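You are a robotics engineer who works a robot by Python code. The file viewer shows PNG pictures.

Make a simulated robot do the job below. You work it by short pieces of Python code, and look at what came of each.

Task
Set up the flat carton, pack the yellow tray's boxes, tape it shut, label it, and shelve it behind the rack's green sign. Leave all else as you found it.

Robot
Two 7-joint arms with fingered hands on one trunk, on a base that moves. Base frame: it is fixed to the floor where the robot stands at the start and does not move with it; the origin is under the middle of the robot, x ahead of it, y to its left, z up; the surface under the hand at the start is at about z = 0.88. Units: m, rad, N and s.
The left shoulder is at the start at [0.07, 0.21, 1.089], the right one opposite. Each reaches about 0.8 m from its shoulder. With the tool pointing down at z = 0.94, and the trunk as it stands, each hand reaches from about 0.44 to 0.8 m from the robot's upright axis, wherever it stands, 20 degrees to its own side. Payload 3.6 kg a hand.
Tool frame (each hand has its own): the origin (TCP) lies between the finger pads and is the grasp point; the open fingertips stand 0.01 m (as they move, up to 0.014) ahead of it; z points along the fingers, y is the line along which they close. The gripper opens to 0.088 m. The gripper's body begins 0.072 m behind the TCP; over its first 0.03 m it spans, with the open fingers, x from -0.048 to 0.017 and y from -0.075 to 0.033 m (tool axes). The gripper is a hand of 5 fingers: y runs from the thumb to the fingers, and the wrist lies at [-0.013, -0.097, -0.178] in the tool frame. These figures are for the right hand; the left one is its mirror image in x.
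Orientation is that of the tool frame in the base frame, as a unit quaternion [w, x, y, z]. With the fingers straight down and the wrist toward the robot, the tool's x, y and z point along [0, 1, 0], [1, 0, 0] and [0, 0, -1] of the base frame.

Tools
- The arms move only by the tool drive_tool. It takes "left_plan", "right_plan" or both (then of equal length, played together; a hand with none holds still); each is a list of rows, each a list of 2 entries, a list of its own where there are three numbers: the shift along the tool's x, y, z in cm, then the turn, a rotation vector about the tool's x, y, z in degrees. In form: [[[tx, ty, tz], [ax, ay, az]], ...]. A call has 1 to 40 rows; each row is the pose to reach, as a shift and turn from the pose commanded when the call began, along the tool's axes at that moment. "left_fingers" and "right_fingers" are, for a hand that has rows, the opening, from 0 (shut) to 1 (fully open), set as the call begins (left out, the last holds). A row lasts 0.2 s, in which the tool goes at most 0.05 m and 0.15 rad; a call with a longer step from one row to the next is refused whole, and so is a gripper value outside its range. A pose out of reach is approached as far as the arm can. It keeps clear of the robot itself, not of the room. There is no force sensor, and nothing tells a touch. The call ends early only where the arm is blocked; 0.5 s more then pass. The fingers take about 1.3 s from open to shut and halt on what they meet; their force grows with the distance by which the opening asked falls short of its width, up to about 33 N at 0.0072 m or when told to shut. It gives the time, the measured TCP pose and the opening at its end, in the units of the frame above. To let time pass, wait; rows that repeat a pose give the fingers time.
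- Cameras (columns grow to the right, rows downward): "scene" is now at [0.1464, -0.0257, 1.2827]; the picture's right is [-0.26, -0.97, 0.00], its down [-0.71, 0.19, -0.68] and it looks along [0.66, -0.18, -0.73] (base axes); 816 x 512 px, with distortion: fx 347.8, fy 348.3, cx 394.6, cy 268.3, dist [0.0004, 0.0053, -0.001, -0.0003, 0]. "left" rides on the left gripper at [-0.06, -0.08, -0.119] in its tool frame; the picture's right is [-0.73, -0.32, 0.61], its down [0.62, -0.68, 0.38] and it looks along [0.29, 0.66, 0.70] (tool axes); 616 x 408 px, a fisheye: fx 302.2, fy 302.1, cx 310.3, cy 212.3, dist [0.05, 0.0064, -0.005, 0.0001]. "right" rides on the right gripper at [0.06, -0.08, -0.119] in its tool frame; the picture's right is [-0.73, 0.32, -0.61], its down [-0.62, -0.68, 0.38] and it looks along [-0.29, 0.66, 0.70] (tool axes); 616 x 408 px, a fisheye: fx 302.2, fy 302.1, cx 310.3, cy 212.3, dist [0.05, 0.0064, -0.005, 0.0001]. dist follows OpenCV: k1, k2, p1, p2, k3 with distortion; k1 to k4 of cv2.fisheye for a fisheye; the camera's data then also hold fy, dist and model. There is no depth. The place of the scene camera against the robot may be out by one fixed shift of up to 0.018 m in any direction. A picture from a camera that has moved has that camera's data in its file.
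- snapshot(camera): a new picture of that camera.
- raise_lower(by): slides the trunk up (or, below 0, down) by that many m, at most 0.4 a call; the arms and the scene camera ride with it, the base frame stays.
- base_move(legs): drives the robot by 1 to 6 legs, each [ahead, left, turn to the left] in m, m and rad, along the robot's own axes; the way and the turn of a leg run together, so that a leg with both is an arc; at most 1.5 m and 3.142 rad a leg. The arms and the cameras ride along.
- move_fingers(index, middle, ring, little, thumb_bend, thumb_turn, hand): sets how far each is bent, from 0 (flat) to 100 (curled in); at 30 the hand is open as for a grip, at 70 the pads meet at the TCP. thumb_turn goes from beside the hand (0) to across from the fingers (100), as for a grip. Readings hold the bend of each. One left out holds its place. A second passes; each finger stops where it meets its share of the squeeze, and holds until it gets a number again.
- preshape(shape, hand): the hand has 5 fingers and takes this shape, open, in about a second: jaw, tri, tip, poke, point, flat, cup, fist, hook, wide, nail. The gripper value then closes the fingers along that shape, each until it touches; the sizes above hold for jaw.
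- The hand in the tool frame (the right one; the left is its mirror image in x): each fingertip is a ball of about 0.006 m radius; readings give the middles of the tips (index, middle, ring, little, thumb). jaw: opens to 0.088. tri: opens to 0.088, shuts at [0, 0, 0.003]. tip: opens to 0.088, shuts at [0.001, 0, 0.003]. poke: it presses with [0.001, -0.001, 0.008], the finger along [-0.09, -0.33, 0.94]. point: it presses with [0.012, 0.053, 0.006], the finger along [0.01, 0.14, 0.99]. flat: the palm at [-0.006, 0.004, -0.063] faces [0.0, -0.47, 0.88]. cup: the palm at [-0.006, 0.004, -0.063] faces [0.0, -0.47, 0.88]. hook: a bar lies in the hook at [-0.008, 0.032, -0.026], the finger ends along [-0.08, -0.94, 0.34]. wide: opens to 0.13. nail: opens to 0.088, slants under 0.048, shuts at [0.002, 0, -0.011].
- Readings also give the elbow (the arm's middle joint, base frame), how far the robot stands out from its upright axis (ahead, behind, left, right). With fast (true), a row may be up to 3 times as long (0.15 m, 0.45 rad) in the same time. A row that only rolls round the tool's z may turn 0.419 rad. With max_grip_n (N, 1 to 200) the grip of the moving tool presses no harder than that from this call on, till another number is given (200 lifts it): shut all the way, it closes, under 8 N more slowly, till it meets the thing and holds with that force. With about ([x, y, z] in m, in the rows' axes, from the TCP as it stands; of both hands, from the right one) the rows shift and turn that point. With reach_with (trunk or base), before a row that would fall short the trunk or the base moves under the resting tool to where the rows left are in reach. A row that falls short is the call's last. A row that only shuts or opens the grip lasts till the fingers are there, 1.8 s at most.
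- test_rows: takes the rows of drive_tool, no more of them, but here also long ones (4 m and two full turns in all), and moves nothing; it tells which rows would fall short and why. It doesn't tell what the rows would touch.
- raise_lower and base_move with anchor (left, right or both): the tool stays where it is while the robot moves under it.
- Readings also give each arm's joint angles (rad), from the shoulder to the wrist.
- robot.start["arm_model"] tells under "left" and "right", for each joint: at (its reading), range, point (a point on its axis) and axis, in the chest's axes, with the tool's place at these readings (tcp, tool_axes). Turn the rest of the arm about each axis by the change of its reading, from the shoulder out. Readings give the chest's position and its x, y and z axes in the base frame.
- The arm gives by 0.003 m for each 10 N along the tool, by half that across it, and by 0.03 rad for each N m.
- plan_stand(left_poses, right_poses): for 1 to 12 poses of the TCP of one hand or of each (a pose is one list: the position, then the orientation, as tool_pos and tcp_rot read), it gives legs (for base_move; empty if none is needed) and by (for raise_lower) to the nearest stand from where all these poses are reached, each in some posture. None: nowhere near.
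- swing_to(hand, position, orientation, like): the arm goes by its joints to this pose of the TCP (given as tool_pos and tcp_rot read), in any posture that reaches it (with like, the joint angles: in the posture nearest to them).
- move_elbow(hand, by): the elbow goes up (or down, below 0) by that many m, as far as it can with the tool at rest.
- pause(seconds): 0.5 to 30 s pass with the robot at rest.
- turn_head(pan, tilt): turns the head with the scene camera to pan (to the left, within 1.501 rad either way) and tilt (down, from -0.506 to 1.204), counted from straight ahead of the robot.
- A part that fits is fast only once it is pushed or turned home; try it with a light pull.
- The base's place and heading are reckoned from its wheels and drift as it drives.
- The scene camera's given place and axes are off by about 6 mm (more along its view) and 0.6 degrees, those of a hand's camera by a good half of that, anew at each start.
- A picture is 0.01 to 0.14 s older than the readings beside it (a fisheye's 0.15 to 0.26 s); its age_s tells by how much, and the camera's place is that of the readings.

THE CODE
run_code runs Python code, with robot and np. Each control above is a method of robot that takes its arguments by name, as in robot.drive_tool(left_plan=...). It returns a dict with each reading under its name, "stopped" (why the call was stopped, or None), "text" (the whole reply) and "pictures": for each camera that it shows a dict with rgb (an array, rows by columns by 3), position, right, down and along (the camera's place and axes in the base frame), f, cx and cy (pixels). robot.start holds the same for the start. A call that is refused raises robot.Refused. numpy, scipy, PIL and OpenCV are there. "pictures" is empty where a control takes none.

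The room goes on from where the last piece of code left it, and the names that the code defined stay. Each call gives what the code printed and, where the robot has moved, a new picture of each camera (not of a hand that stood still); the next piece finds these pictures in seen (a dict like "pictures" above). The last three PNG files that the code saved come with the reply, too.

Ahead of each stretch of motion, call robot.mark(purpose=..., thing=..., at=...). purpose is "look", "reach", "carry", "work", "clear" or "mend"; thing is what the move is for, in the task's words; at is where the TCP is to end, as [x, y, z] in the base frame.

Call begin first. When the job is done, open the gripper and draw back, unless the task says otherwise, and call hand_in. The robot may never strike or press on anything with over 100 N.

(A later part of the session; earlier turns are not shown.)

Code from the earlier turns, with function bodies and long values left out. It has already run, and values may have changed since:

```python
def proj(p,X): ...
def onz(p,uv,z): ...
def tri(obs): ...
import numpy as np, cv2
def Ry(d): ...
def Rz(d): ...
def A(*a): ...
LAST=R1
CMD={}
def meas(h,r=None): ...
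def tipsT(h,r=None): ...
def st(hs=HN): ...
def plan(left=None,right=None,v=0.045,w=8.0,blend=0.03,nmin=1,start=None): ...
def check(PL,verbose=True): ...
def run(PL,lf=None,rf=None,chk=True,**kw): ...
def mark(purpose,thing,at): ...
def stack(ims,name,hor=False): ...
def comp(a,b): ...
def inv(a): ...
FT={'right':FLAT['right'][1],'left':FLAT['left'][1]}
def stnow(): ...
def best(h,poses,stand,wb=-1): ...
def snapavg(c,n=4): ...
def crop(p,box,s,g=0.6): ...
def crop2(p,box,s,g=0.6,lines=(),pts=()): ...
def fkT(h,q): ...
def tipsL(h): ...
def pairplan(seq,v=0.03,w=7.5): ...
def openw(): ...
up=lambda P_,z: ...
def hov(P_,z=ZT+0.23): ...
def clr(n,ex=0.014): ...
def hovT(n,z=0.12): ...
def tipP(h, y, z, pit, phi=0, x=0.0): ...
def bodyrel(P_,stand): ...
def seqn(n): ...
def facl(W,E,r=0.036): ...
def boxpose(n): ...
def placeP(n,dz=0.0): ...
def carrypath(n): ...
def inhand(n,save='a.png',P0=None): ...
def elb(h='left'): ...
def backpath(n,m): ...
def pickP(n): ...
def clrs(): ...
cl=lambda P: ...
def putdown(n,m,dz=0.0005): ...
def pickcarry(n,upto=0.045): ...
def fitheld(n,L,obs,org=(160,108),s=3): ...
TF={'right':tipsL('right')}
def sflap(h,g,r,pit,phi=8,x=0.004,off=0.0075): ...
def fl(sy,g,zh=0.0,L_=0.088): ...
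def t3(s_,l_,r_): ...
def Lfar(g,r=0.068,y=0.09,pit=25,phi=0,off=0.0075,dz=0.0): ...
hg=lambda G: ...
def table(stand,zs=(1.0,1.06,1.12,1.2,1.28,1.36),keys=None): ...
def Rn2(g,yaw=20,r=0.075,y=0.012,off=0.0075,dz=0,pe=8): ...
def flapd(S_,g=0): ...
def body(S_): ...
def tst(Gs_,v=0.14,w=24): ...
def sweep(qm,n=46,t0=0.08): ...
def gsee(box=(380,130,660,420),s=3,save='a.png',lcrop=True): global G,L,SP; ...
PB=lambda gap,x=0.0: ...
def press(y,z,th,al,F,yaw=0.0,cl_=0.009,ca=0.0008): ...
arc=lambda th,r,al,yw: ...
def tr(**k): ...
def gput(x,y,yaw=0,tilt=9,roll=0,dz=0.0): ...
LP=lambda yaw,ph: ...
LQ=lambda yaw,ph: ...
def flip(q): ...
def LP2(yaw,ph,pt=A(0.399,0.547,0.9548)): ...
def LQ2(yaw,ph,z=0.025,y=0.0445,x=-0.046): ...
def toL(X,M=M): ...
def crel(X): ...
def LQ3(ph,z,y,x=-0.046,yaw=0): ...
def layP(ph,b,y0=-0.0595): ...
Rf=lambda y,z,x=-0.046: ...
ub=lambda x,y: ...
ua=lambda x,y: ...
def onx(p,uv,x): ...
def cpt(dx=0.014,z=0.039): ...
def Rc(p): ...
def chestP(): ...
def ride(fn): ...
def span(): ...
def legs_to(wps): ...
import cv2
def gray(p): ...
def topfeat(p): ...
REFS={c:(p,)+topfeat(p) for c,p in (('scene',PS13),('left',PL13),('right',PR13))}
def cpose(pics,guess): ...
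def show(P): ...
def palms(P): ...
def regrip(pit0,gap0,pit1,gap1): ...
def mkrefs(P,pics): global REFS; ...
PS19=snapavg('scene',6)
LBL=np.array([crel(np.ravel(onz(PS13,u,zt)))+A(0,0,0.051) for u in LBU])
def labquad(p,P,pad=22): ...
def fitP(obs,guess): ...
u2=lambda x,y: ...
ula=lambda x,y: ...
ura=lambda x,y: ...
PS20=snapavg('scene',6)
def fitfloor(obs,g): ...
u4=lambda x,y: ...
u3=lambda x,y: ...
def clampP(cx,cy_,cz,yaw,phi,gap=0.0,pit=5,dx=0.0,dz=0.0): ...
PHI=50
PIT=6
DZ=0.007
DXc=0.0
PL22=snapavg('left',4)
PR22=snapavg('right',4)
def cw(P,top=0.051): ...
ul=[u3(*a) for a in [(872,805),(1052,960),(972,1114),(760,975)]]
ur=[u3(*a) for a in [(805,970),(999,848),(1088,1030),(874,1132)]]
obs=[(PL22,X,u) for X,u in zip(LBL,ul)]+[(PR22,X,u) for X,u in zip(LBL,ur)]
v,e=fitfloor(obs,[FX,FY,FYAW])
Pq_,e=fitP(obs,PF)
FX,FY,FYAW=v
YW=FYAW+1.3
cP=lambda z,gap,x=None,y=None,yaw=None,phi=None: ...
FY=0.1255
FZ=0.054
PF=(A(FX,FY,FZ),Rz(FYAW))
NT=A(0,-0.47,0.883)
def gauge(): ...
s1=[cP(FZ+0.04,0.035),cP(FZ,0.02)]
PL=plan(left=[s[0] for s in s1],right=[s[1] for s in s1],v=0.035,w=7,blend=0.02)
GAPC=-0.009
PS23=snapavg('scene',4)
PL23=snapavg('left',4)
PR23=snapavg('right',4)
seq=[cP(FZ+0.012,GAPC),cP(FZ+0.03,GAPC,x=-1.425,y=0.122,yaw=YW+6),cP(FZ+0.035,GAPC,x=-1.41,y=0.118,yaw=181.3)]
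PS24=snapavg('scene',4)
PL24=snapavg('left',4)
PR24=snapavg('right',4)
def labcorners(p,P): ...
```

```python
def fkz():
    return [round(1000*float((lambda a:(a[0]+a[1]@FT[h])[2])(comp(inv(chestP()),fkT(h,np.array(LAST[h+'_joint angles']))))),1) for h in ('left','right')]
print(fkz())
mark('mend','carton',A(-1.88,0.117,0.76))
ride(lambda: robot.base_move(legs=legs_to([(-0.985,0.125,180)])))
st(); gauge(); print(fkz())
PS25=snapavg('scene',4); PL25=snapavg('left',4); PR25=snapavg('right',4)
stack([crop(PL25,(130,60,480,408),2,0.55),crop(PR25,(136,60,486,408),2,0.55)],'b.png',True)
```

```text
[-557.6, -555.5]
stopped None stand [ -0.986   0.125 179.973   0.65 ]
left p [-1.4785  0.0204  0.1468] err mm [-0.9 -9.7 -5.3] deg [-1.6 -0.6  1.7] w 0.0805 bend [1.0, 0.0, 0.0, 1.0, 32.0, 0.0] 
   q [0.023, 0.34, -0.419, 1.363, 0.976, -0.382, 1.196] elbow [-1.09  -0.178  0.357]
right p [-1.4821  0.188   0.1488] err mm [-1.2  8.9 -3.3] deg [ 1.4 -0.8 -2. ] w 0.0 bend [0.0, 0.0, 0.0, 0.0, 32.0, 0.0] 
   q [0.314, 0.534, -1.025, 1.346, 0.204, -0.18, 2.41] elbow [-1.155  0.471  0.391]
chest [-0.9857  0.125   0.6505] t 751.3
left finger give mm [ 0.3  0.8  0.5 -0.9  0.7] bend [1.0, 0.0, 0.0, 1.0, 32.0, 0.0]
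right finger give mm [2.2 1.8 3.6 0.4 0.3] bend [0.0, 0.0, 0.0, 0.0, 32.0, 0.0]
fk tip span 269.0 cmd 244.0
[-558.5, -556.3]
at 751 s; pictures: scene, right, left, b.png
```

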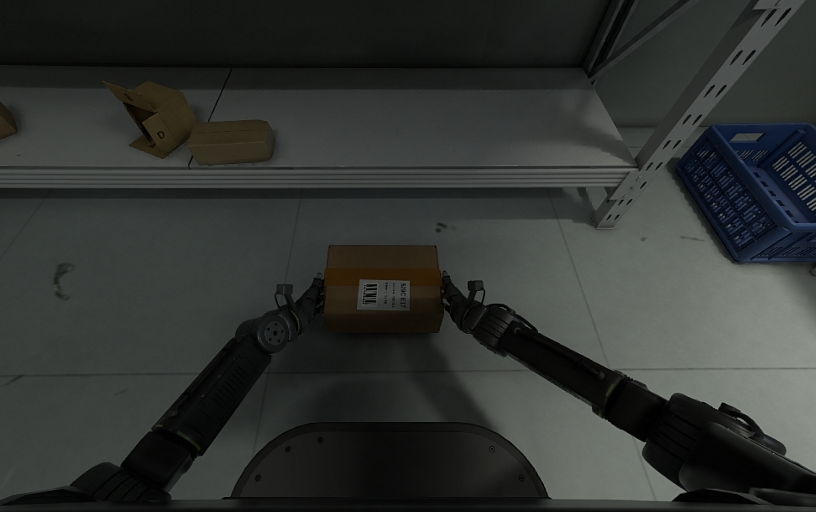

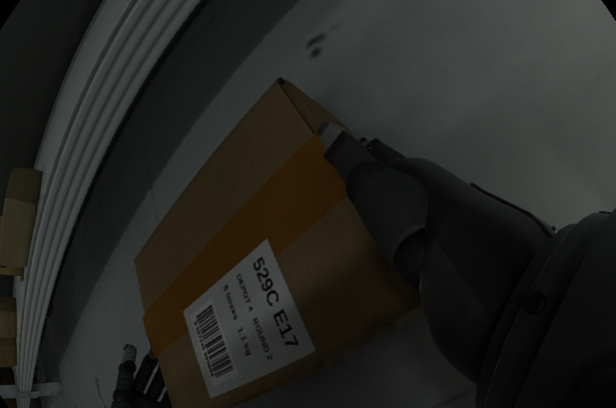

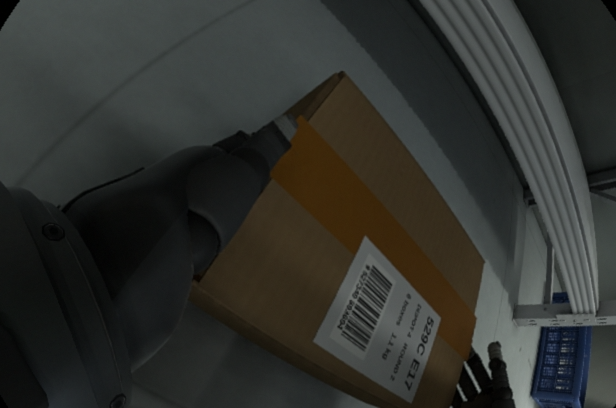

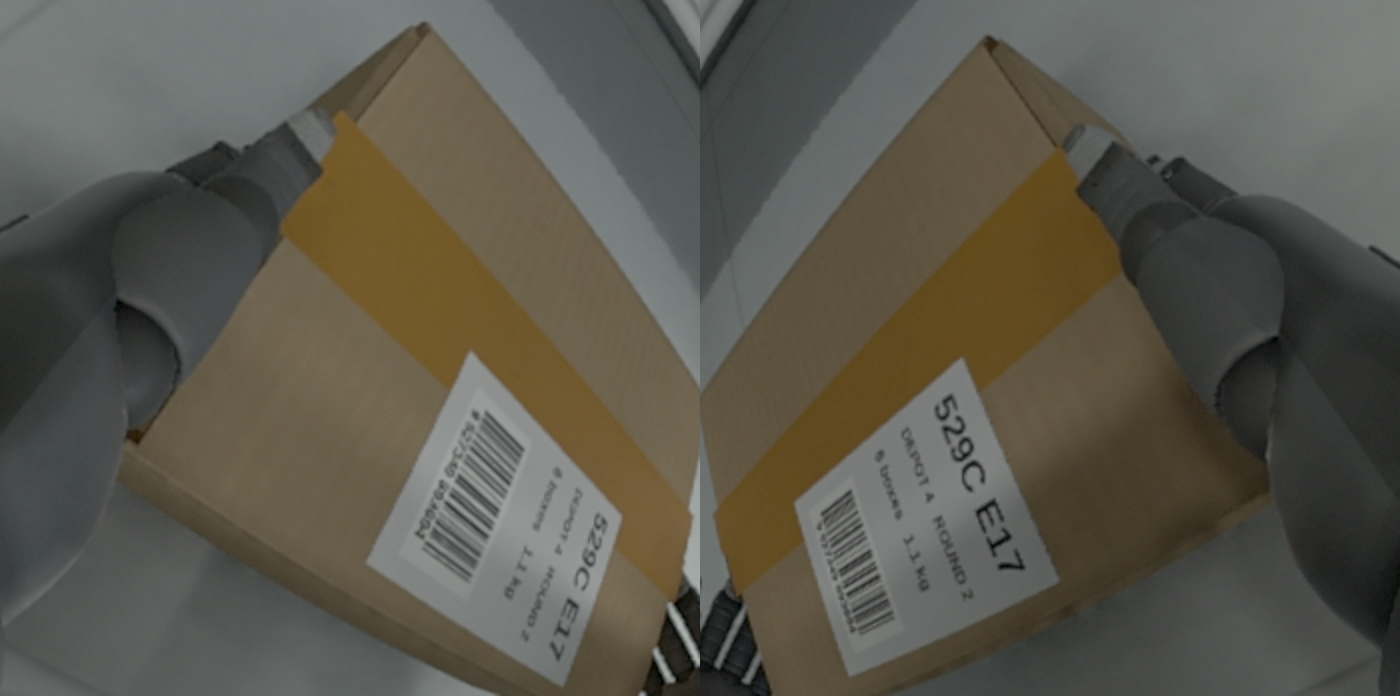

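```python
def gray(p):
    g=p['rgb'].astype(np.float32).mean(2); g=np.log(g+3); g=g-cv2.GaussianBlur(g,(0,0),6)
    return np.clip(128+g*160,0,255).astype(np.uint8)
mkrefs(PF,{'scene':PS23,'left':PL23,'right':PR23}); del REFS['scene']
def midP():
    a,b=CMD['left'],CMD['right']; t=(a[0]+a[1]@FT['left']+b[0]+b[1]@FT['right'])/2
    return t
P25,n,e=cpose({'left':PL25,'right':PR25},(midP()-A(0,0,0.012),Rz(180))); print(show(P25),n,e)
def mv(d,pitch=0.0,yaw=0.0,base=None):
    a,b=base or (CMD['left'],CMD['right']); c=(a[0]+a[1]@FT['left']+b[0]+b[1]@FT['right'])/2
    R=Rz(yaw)@Rz(180)@Ry(pitch)@Rz(180).T
    return tuple((c+d+R@(P[0]-c),R@P[1]) for P in (a,b))
mark('mend','carton',A(-1.88,0.117,0.76))
run(pairplan([mv(A(0,0,0.015)),mv(A(0,0,0.05))],v=0.018))
st(); gauge()
PL26=snapavg('left',3); PR26=snapavg('right',3)
P26,n,e=cpose({'left':PL26,'right':PR26},(P25[0]+A(0,0,0.05),P25[1])); print(show(P26),n,e); palms(P26)
```

```text
(array([-1.5303,  0.1058,  0.0837]), 'pitch(near down +)', np.float64(0.29), 'roll', np.float64(0.47), 'yaw', np.float64(179.86)) [60, 60] 0.6206353623836378
left p [-1.4787  0.0215  0.1975] err mm [-1.  -8.7 -4.6] deg [-1.7 -0.6  1.8] w 0.0 bend [0.0, 0.0, 0.0, 1.0, 32.0, 0.0] 
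   q [-0.044, 0.33, -0.312, 1.595, 0.764, -0.559, 1.384] elbow [-1.068 -0.179  0.359]
right p [-1.4834  0.1905  0.1976] err mm [-2.5 11.3 -4.5] deg [ 1.8 -0.8 -2. ] w 0.0 bend [0.0, 0.0, 0.0, 1.0, 32.0, 0.0] 
   q [0.319, 0.625, -1.002, 1.567, 0.236, -0.332, 2.423] elbow [-1.152  0.495  0.403]
chest [-0.9857  0.125   0.6505] t 752.6
left finger give mm [ 1.6  0.8  1.  -0.9  0.7] bend [0.0, 0.0, 0.0, 1.0, 32.0, 0.0]
right finger give mm [ 2.1  0.3  0.5 -1.1  0.3] bend [0.0, 0.0, 0.0, 1.0, 32.0, 0.0]
fk tip span 270.9 cmd 244.0
(array([-1.5315,  0.1049,  0.1335]), 'pitch(near down +)', np.float64(1.39), 'roll', np.float64(0.8), 'yaw', np.float64(-179.94)) [59, 60] 0.36776359524651525
left palm [-0.073   0.1431  0.125 ] tip [-0.002   0.1372  0.0582]
right palm [-0.0662 -0.1438  0.1291] tip [ 0.0035 -0.1366  0.062 ]
at 753 s; pictures: scene, right, left
```

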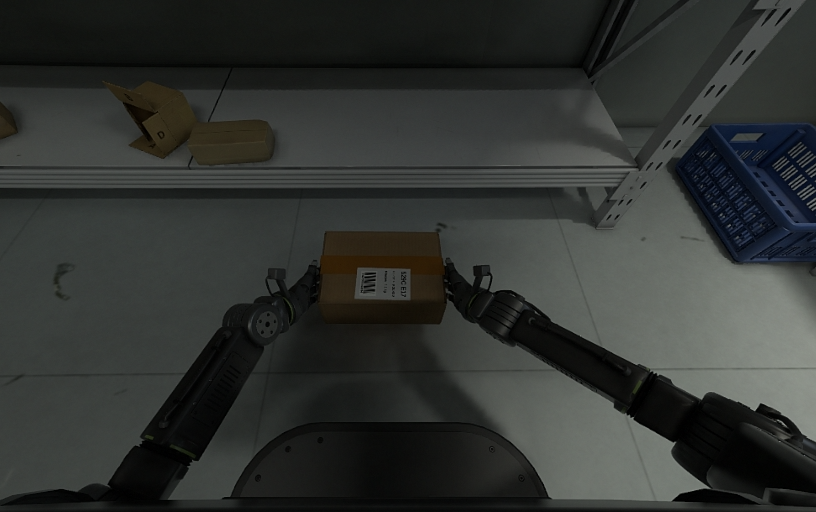

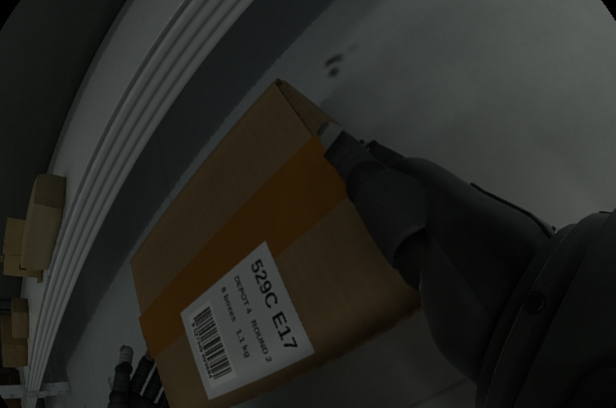

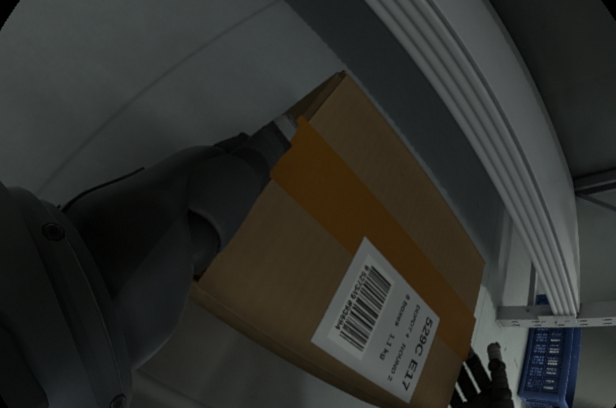

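```python
B0=(CMD['left'],CMD['right']); N=27
H=0.768-P26[0][2]; DY=0.117-P26[0][1]
seq=[]
for i in range(1,N+1):
    s=0.5-0.5*np.cos(np.pi*i/N); s=0.6*s+0.4*i/N
    seq.append(mv(A(-0.035*min(1,2*s),DY*s,H*s),base=B0))
for k in (5,10,14,18,22,26):
    print(k,[np.round(best(h,[P],stnow(),-1)[1][0],2) for h,P in zip(('left','right'),seq[k])])
PL={'left':[s[0] for s in seq],'right':[s[1] for s in seq]}
ok=check(PL); print(ok)
assert ok
mark('mend','carton',A(-1.88,0.117,0.76))
run(PL)
st(); gauge()
PS27=snapavg('scene',3); PL27=snapavg('left',4); PR27=snapavg('right',4)
P27,n,e=cpose({'left':PL27,'right':PR27},(P26[0]+A(-0.035,DY,H),P26[1])); print(show(P27),n,e); palms(P27)
stack([crop2(PL27,(0,0,616,408),3,0.6,lines=cw(P27))],'b.png')
stack([crop2(PR27,(0,0,616,408),3,0.6,lines=cw(P27))],'c.png')
```

```text
5 [np.float64(0.63), np.float64(0.66)]
10 [np.float64(0.39), np.float64(0.42)]
14 [np.float64(0.34), np.float64(0.37)]
18 [np.float64(0.42), np.float64(0.44)]
22 [np.float64(0.55), np.float64(0.57)]
26 [np.float64(0.46), np.float64(0.48)]
27 rows: every row is in reach
True
left p [-1.5182  0.0319  0.8333] err mm [ -5.5 -10.3  -3.3] deg [-1.9 -0.7  2.4] w 0.0809 bend [0.0, 0.0, 1.0, 0.0, 32.0, 0.0] 
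   q [2.04, 0.812, -1.239, 1.742, 1.613, -1.29, 2.429] elbow [-1.257 -0.288  0.765]
right p [-1.5178  0.2014  0.8342] err mm [-1.9 10.2 -2.4] deg [ 1.9 -0.5 -2.5] w 0.0804 bend [0.0, 0.0, 0.0, 0.0, 32.0, 0.0] 
   q [2.032, 0.778, -1.234, 1.721, 1.625, -1.271, 2.407] elbow [-1.262  0.528  0.763]
chest [-0.9874  0.1249  0.6504] t 758.8
left finger give mm [ 1.6 -0.4  1.   1.7  0.7] bend [0.0, 0.0, 1.0, 0.0, 32.0, 0.0]
right finger give mm [ 0.  -0.6  0.5  1.9  0.7] bend [0.0, 0.0, 0.0, 0.0, 32.0, 0.0]
fk tip span 271.6 cmd 244.0
(array([-1.5671,  0.1174,  0.7682]), 'pitch(near down +)', np.float64(2.3), 'roll', np.float64(0.3), 'yaw', np.float64(179.16)) [59, 60] 0.7161829327584854
left palm [-0.0707  0.1432  0.1287] tip [-0.0013  0.1388  0.0599]
right palm [-0.0644 -0.1437  0.1307] tip [ 0.0043 -0.1348  0.0627]
at 759 s; pictures: scene, right, left, b.png, c.png
```

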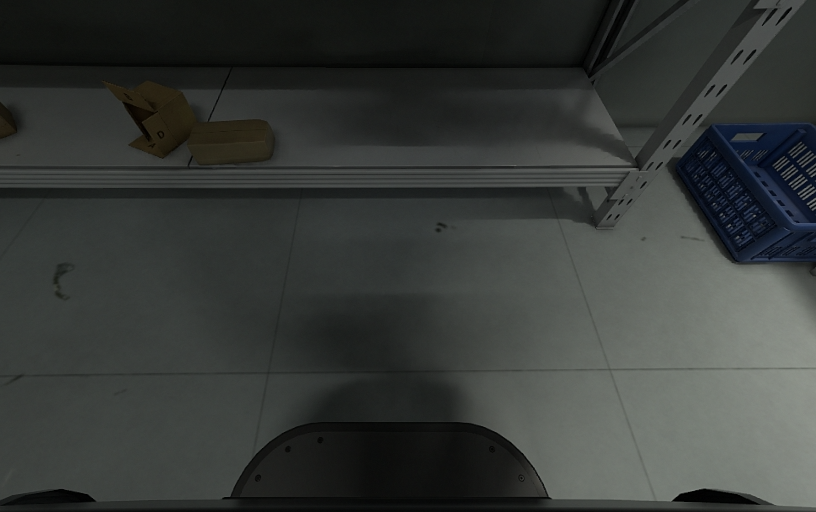

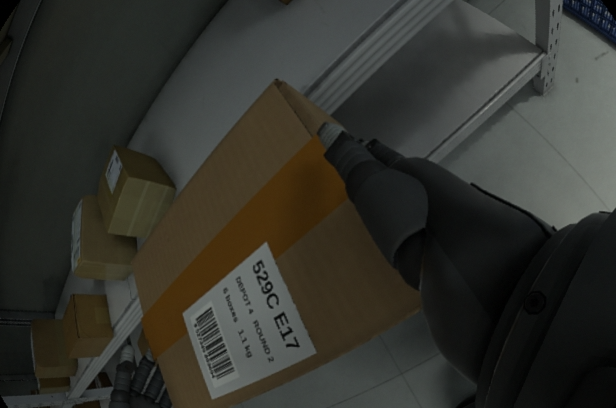

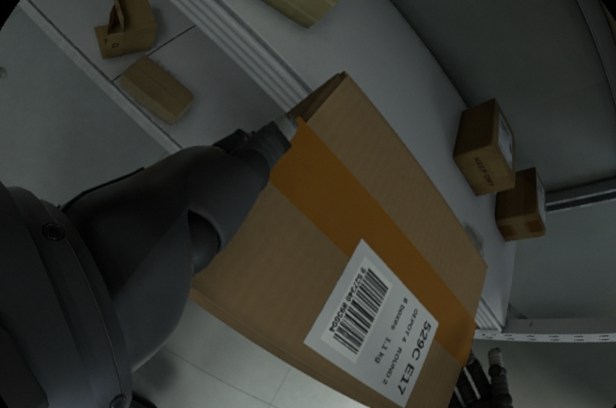

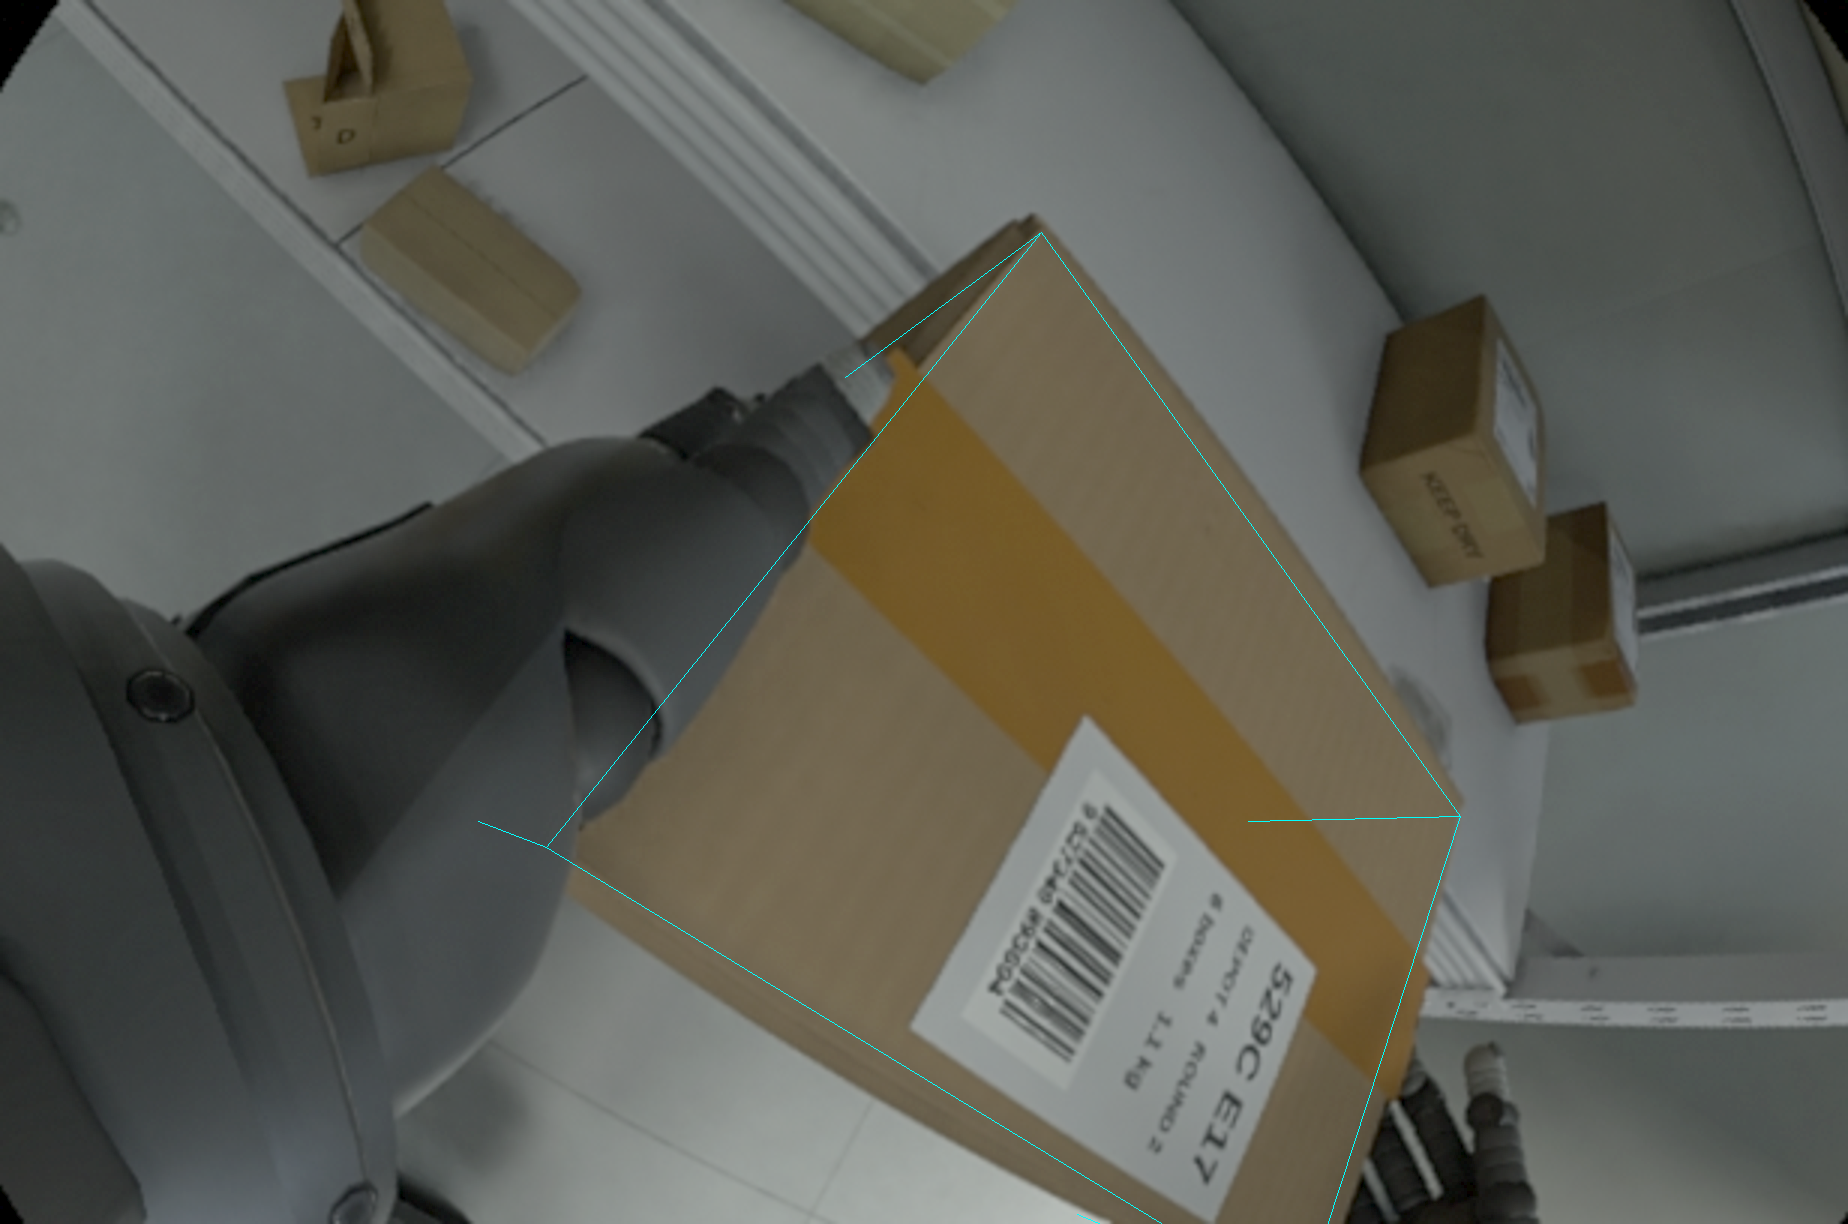

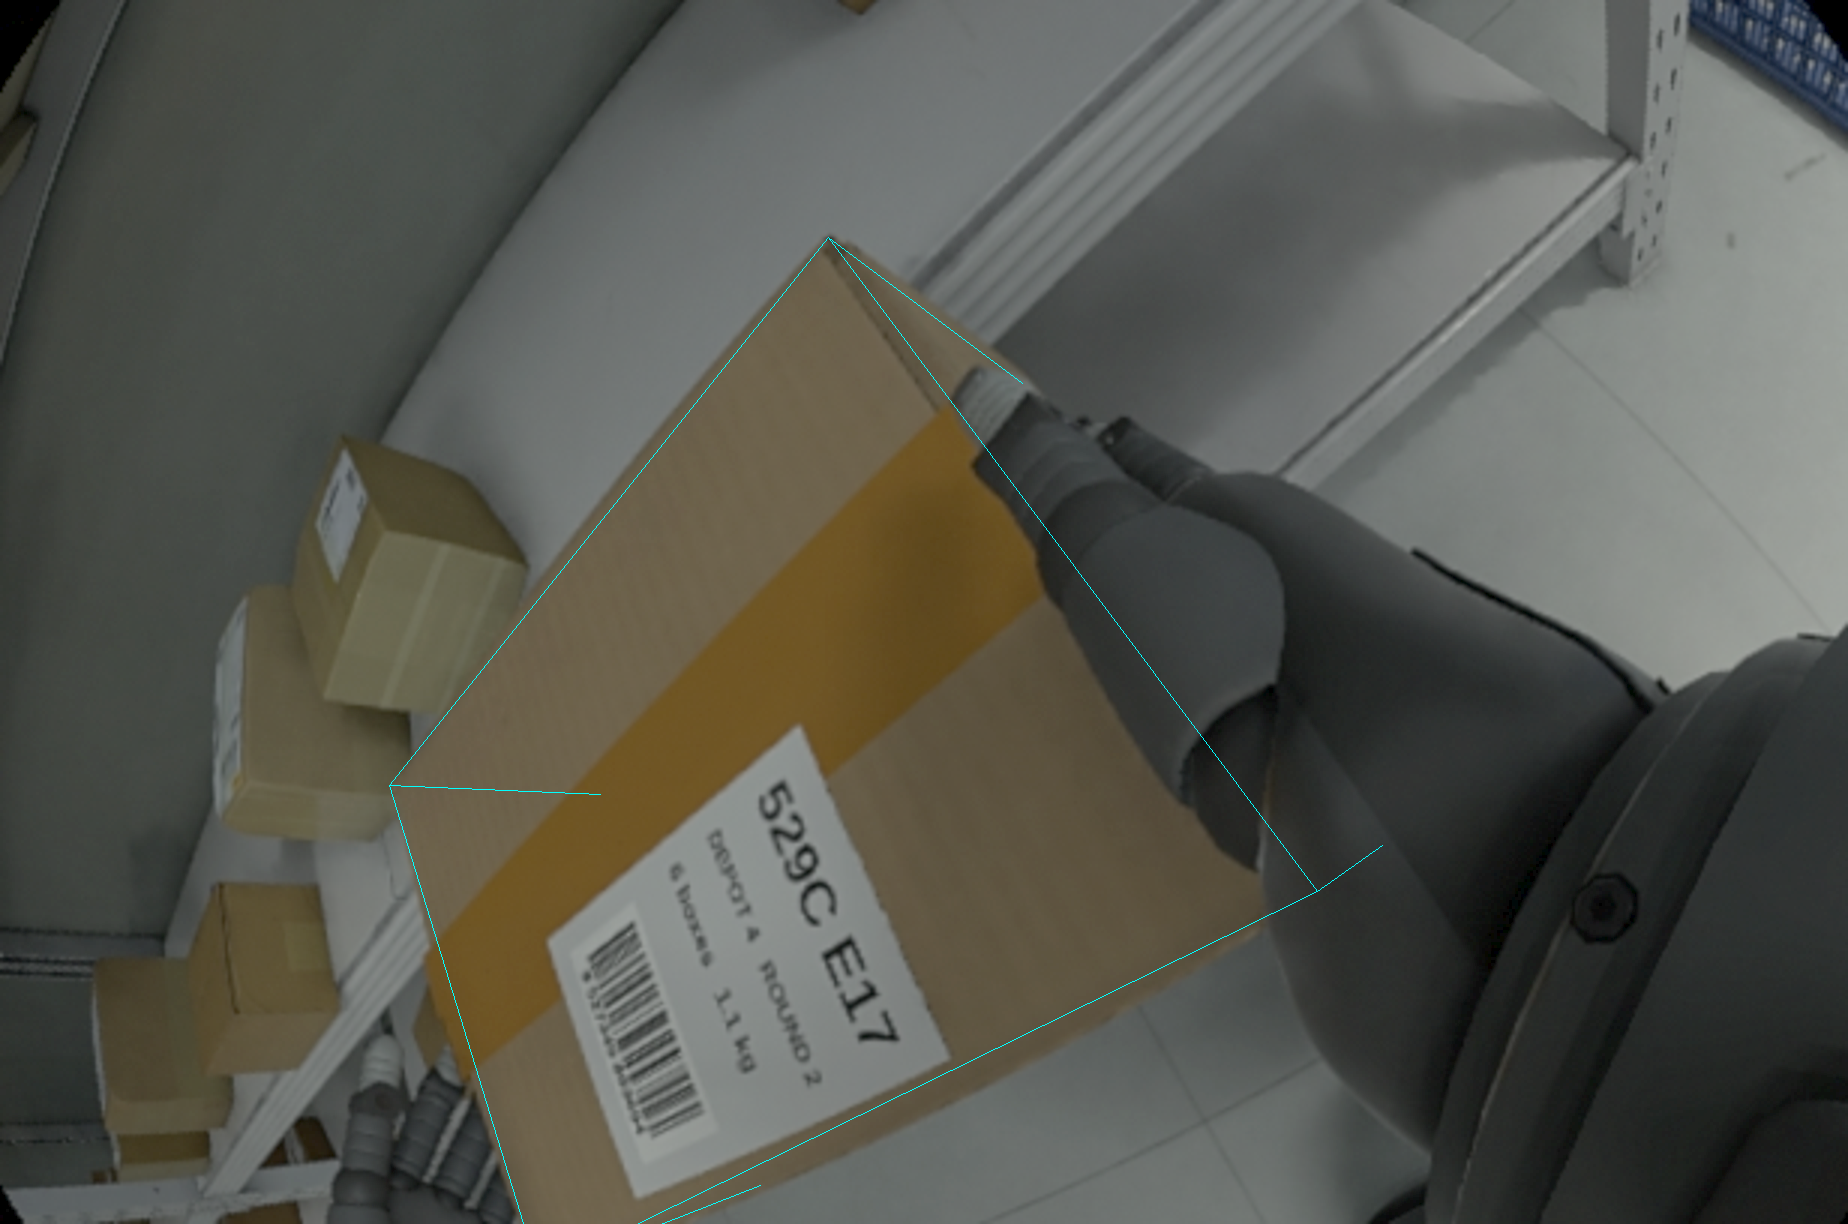

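```python
print('Lparcel FR',tri([(PL27,u3(922,85)),(PR27,u3(527,566))]))
print('Rparcel FL',tri([(PL27,u3(1361,470)),(PR27,u3(860,13))]))
print('Lparcel FR',tri([(PL27,u3(922,85)),(PR27,u3(527,566)),(PS20,u4(480,482)),(PS19,u2(654,567))]))
print('Rparcel FL',tri([(PL27,u3(1361,470)),(PR27,u3(860,13)),(PS20,u4(968,400)),(PS19,u2(876,524))]))
print('post/shelf corner',tri([(PL27,u3(1510,985)),(PS20,u4(1585,567))]))
print('cams',PL27['position'],PR27['position'])
for h,s in (('left',-1),('right',1)):
    m=meas(h); print(h,'wrist',np.round(m[0]+m[1]@A(-0.013*s,-0.097,-0.178),3),'elbow',np.round(elb(h),3))
print(LAST['stands out'])
for z in (0.664,0.670): print(z,'front edge',np.round(onz(PL27,u3(800,150),z),3),np.round(onz(PR27,u3(1050,150),z),3))
```

```text
Lparcel FR (array([-1.8838, -0.0832,  0.6699]), [0.0006, 0.0006])
Rparcel FL (array([-2.0045,  0.3111,  0.6691]), [0.0033, 0.0033])
Lparcel FR (array([-1.8773, -0.0782,  0.6719]), [0.0051, 0.0015, 0.0034, 0.0027])
Rparcel FL (array([-2.0021,  0.3141,  0.6671]), [0.007, 0.0029, 0.003, 0.0055])
post/shelf corner (array([-1.8062,  0.7574,  0.6547]), [0.0065, 0.0065])
cams [-1.4601 -0.0367  0.9622] [-1.4648  0.28    0.961 ]
left wrist [-1.383 -0.085  0.93 ] elbow [-1.257 -0.288  0.765]
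right wrist [-1.388  0.324  0.93 ] elbow [-1.262  0.528  0.763]
[0.6, 0.267, 0.488, 0.48]
0.664 front edge [[-1.786 -0.093  0.664]] [[-1.79   0.317  0.664]]
0.67 front edge [[-1.779 -0.092  0.67 ]] [[-1.784  0.316  0.67 ]]
at 759 s; pictures: none, as the robot has not moved
```

```python
Hrel=comp(inv(chestP()),P27)
mark('carry','carton',A(-1.875,0.117,0.785))
ride(lambda: robot.base_move(legs=[[0.357,0.0,0.0]]))
st(); gauge()
PS28=snapavg('scene',3); PL28=snapavg('left',4); PR28=snapavg('right',4)
P28,n,e=cpose({'left':PL28,'right':PR28},comp(chestP(),Hrel)); print(show(P28),n,e); palms(P28)
SG=[A(-1.775,0.0177,0.653),A(-1.775,0.2157,0.653),A(-1.775,0.2157,0.613),A(-1.775,0.0177,0.613),A(-1.775,0.0177,0.653)]
stack([crop2(PL28,(0,0,616,408),3,0.6,lines=[SG])],'b.png')
stack([crop2(PR28,(0,0,616,408),3,0.6,lines=[SG])],'c.png')
stack([crop2(PS28,(0,0,816,512),2,0.6,lines=[SG])],'a.png')
```

```text
stopped None stand [  -1.35     0.126 -179.972    0.65 ]
left p [-1.8802  0.0342  0.8336] err mm [-4.6 -8.2 -2.8] deg [-2.  -0.8  2.5] w 0.0 bend [0.0, 0.0, 0.0, 0.0, 32.0, 0.0] 
   q [2.04, 0.812, -1.239, 1.742, 1.613, -1.288, 2.429] elbow [-1.619 -0.286  0.763]
right p [-1.8798  0.2014  0.8348] err mm [-0.8 10.  -1.6] deg [ 1.8 -0.5 -2.5] w 0.0 bend [0.0, 0.0, 0.0, 0.0, 32.0, 0.0] 
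   q [2.033, 0.777, -1.234, 1.721, 1.625, -1.271, 2.407] elbow [-1.626  0.531  0.768]
chest [-1.3505  0.1255  0.6502] t 762.1
left finger give mm [ 1.6 -0.4  0.4  1.7  0.7] bend [0.0, 0.0, 0.0, 0.0, 32.0, 0.0]
right finger give mm [ 2.1 -0.6  0.5  1.9  0.7] bend [0.0, 0.0, 0.0, 0.0, 32.0, 0.0]
fk tip span 270.7 cmd 244.0
(array([-1.9299,  0.119 ,  0.7696]), 'pitch(near down +)', np.float64(1.28), 'roll', np.float64(0.0), 'yaw', np.float64(179.76)) [60, 60] 0.2141657606387355
left palm [-0.0715  0.1427  0.1271] tip [-0.0009  0.1381  0.0595]
right palm [-0.068  -0.1419  0.128 ] tip [ 0.002  -0.1331  0.0613]
at 762 s; pictures: scene, right, left, b.png, c.png, a.png
```

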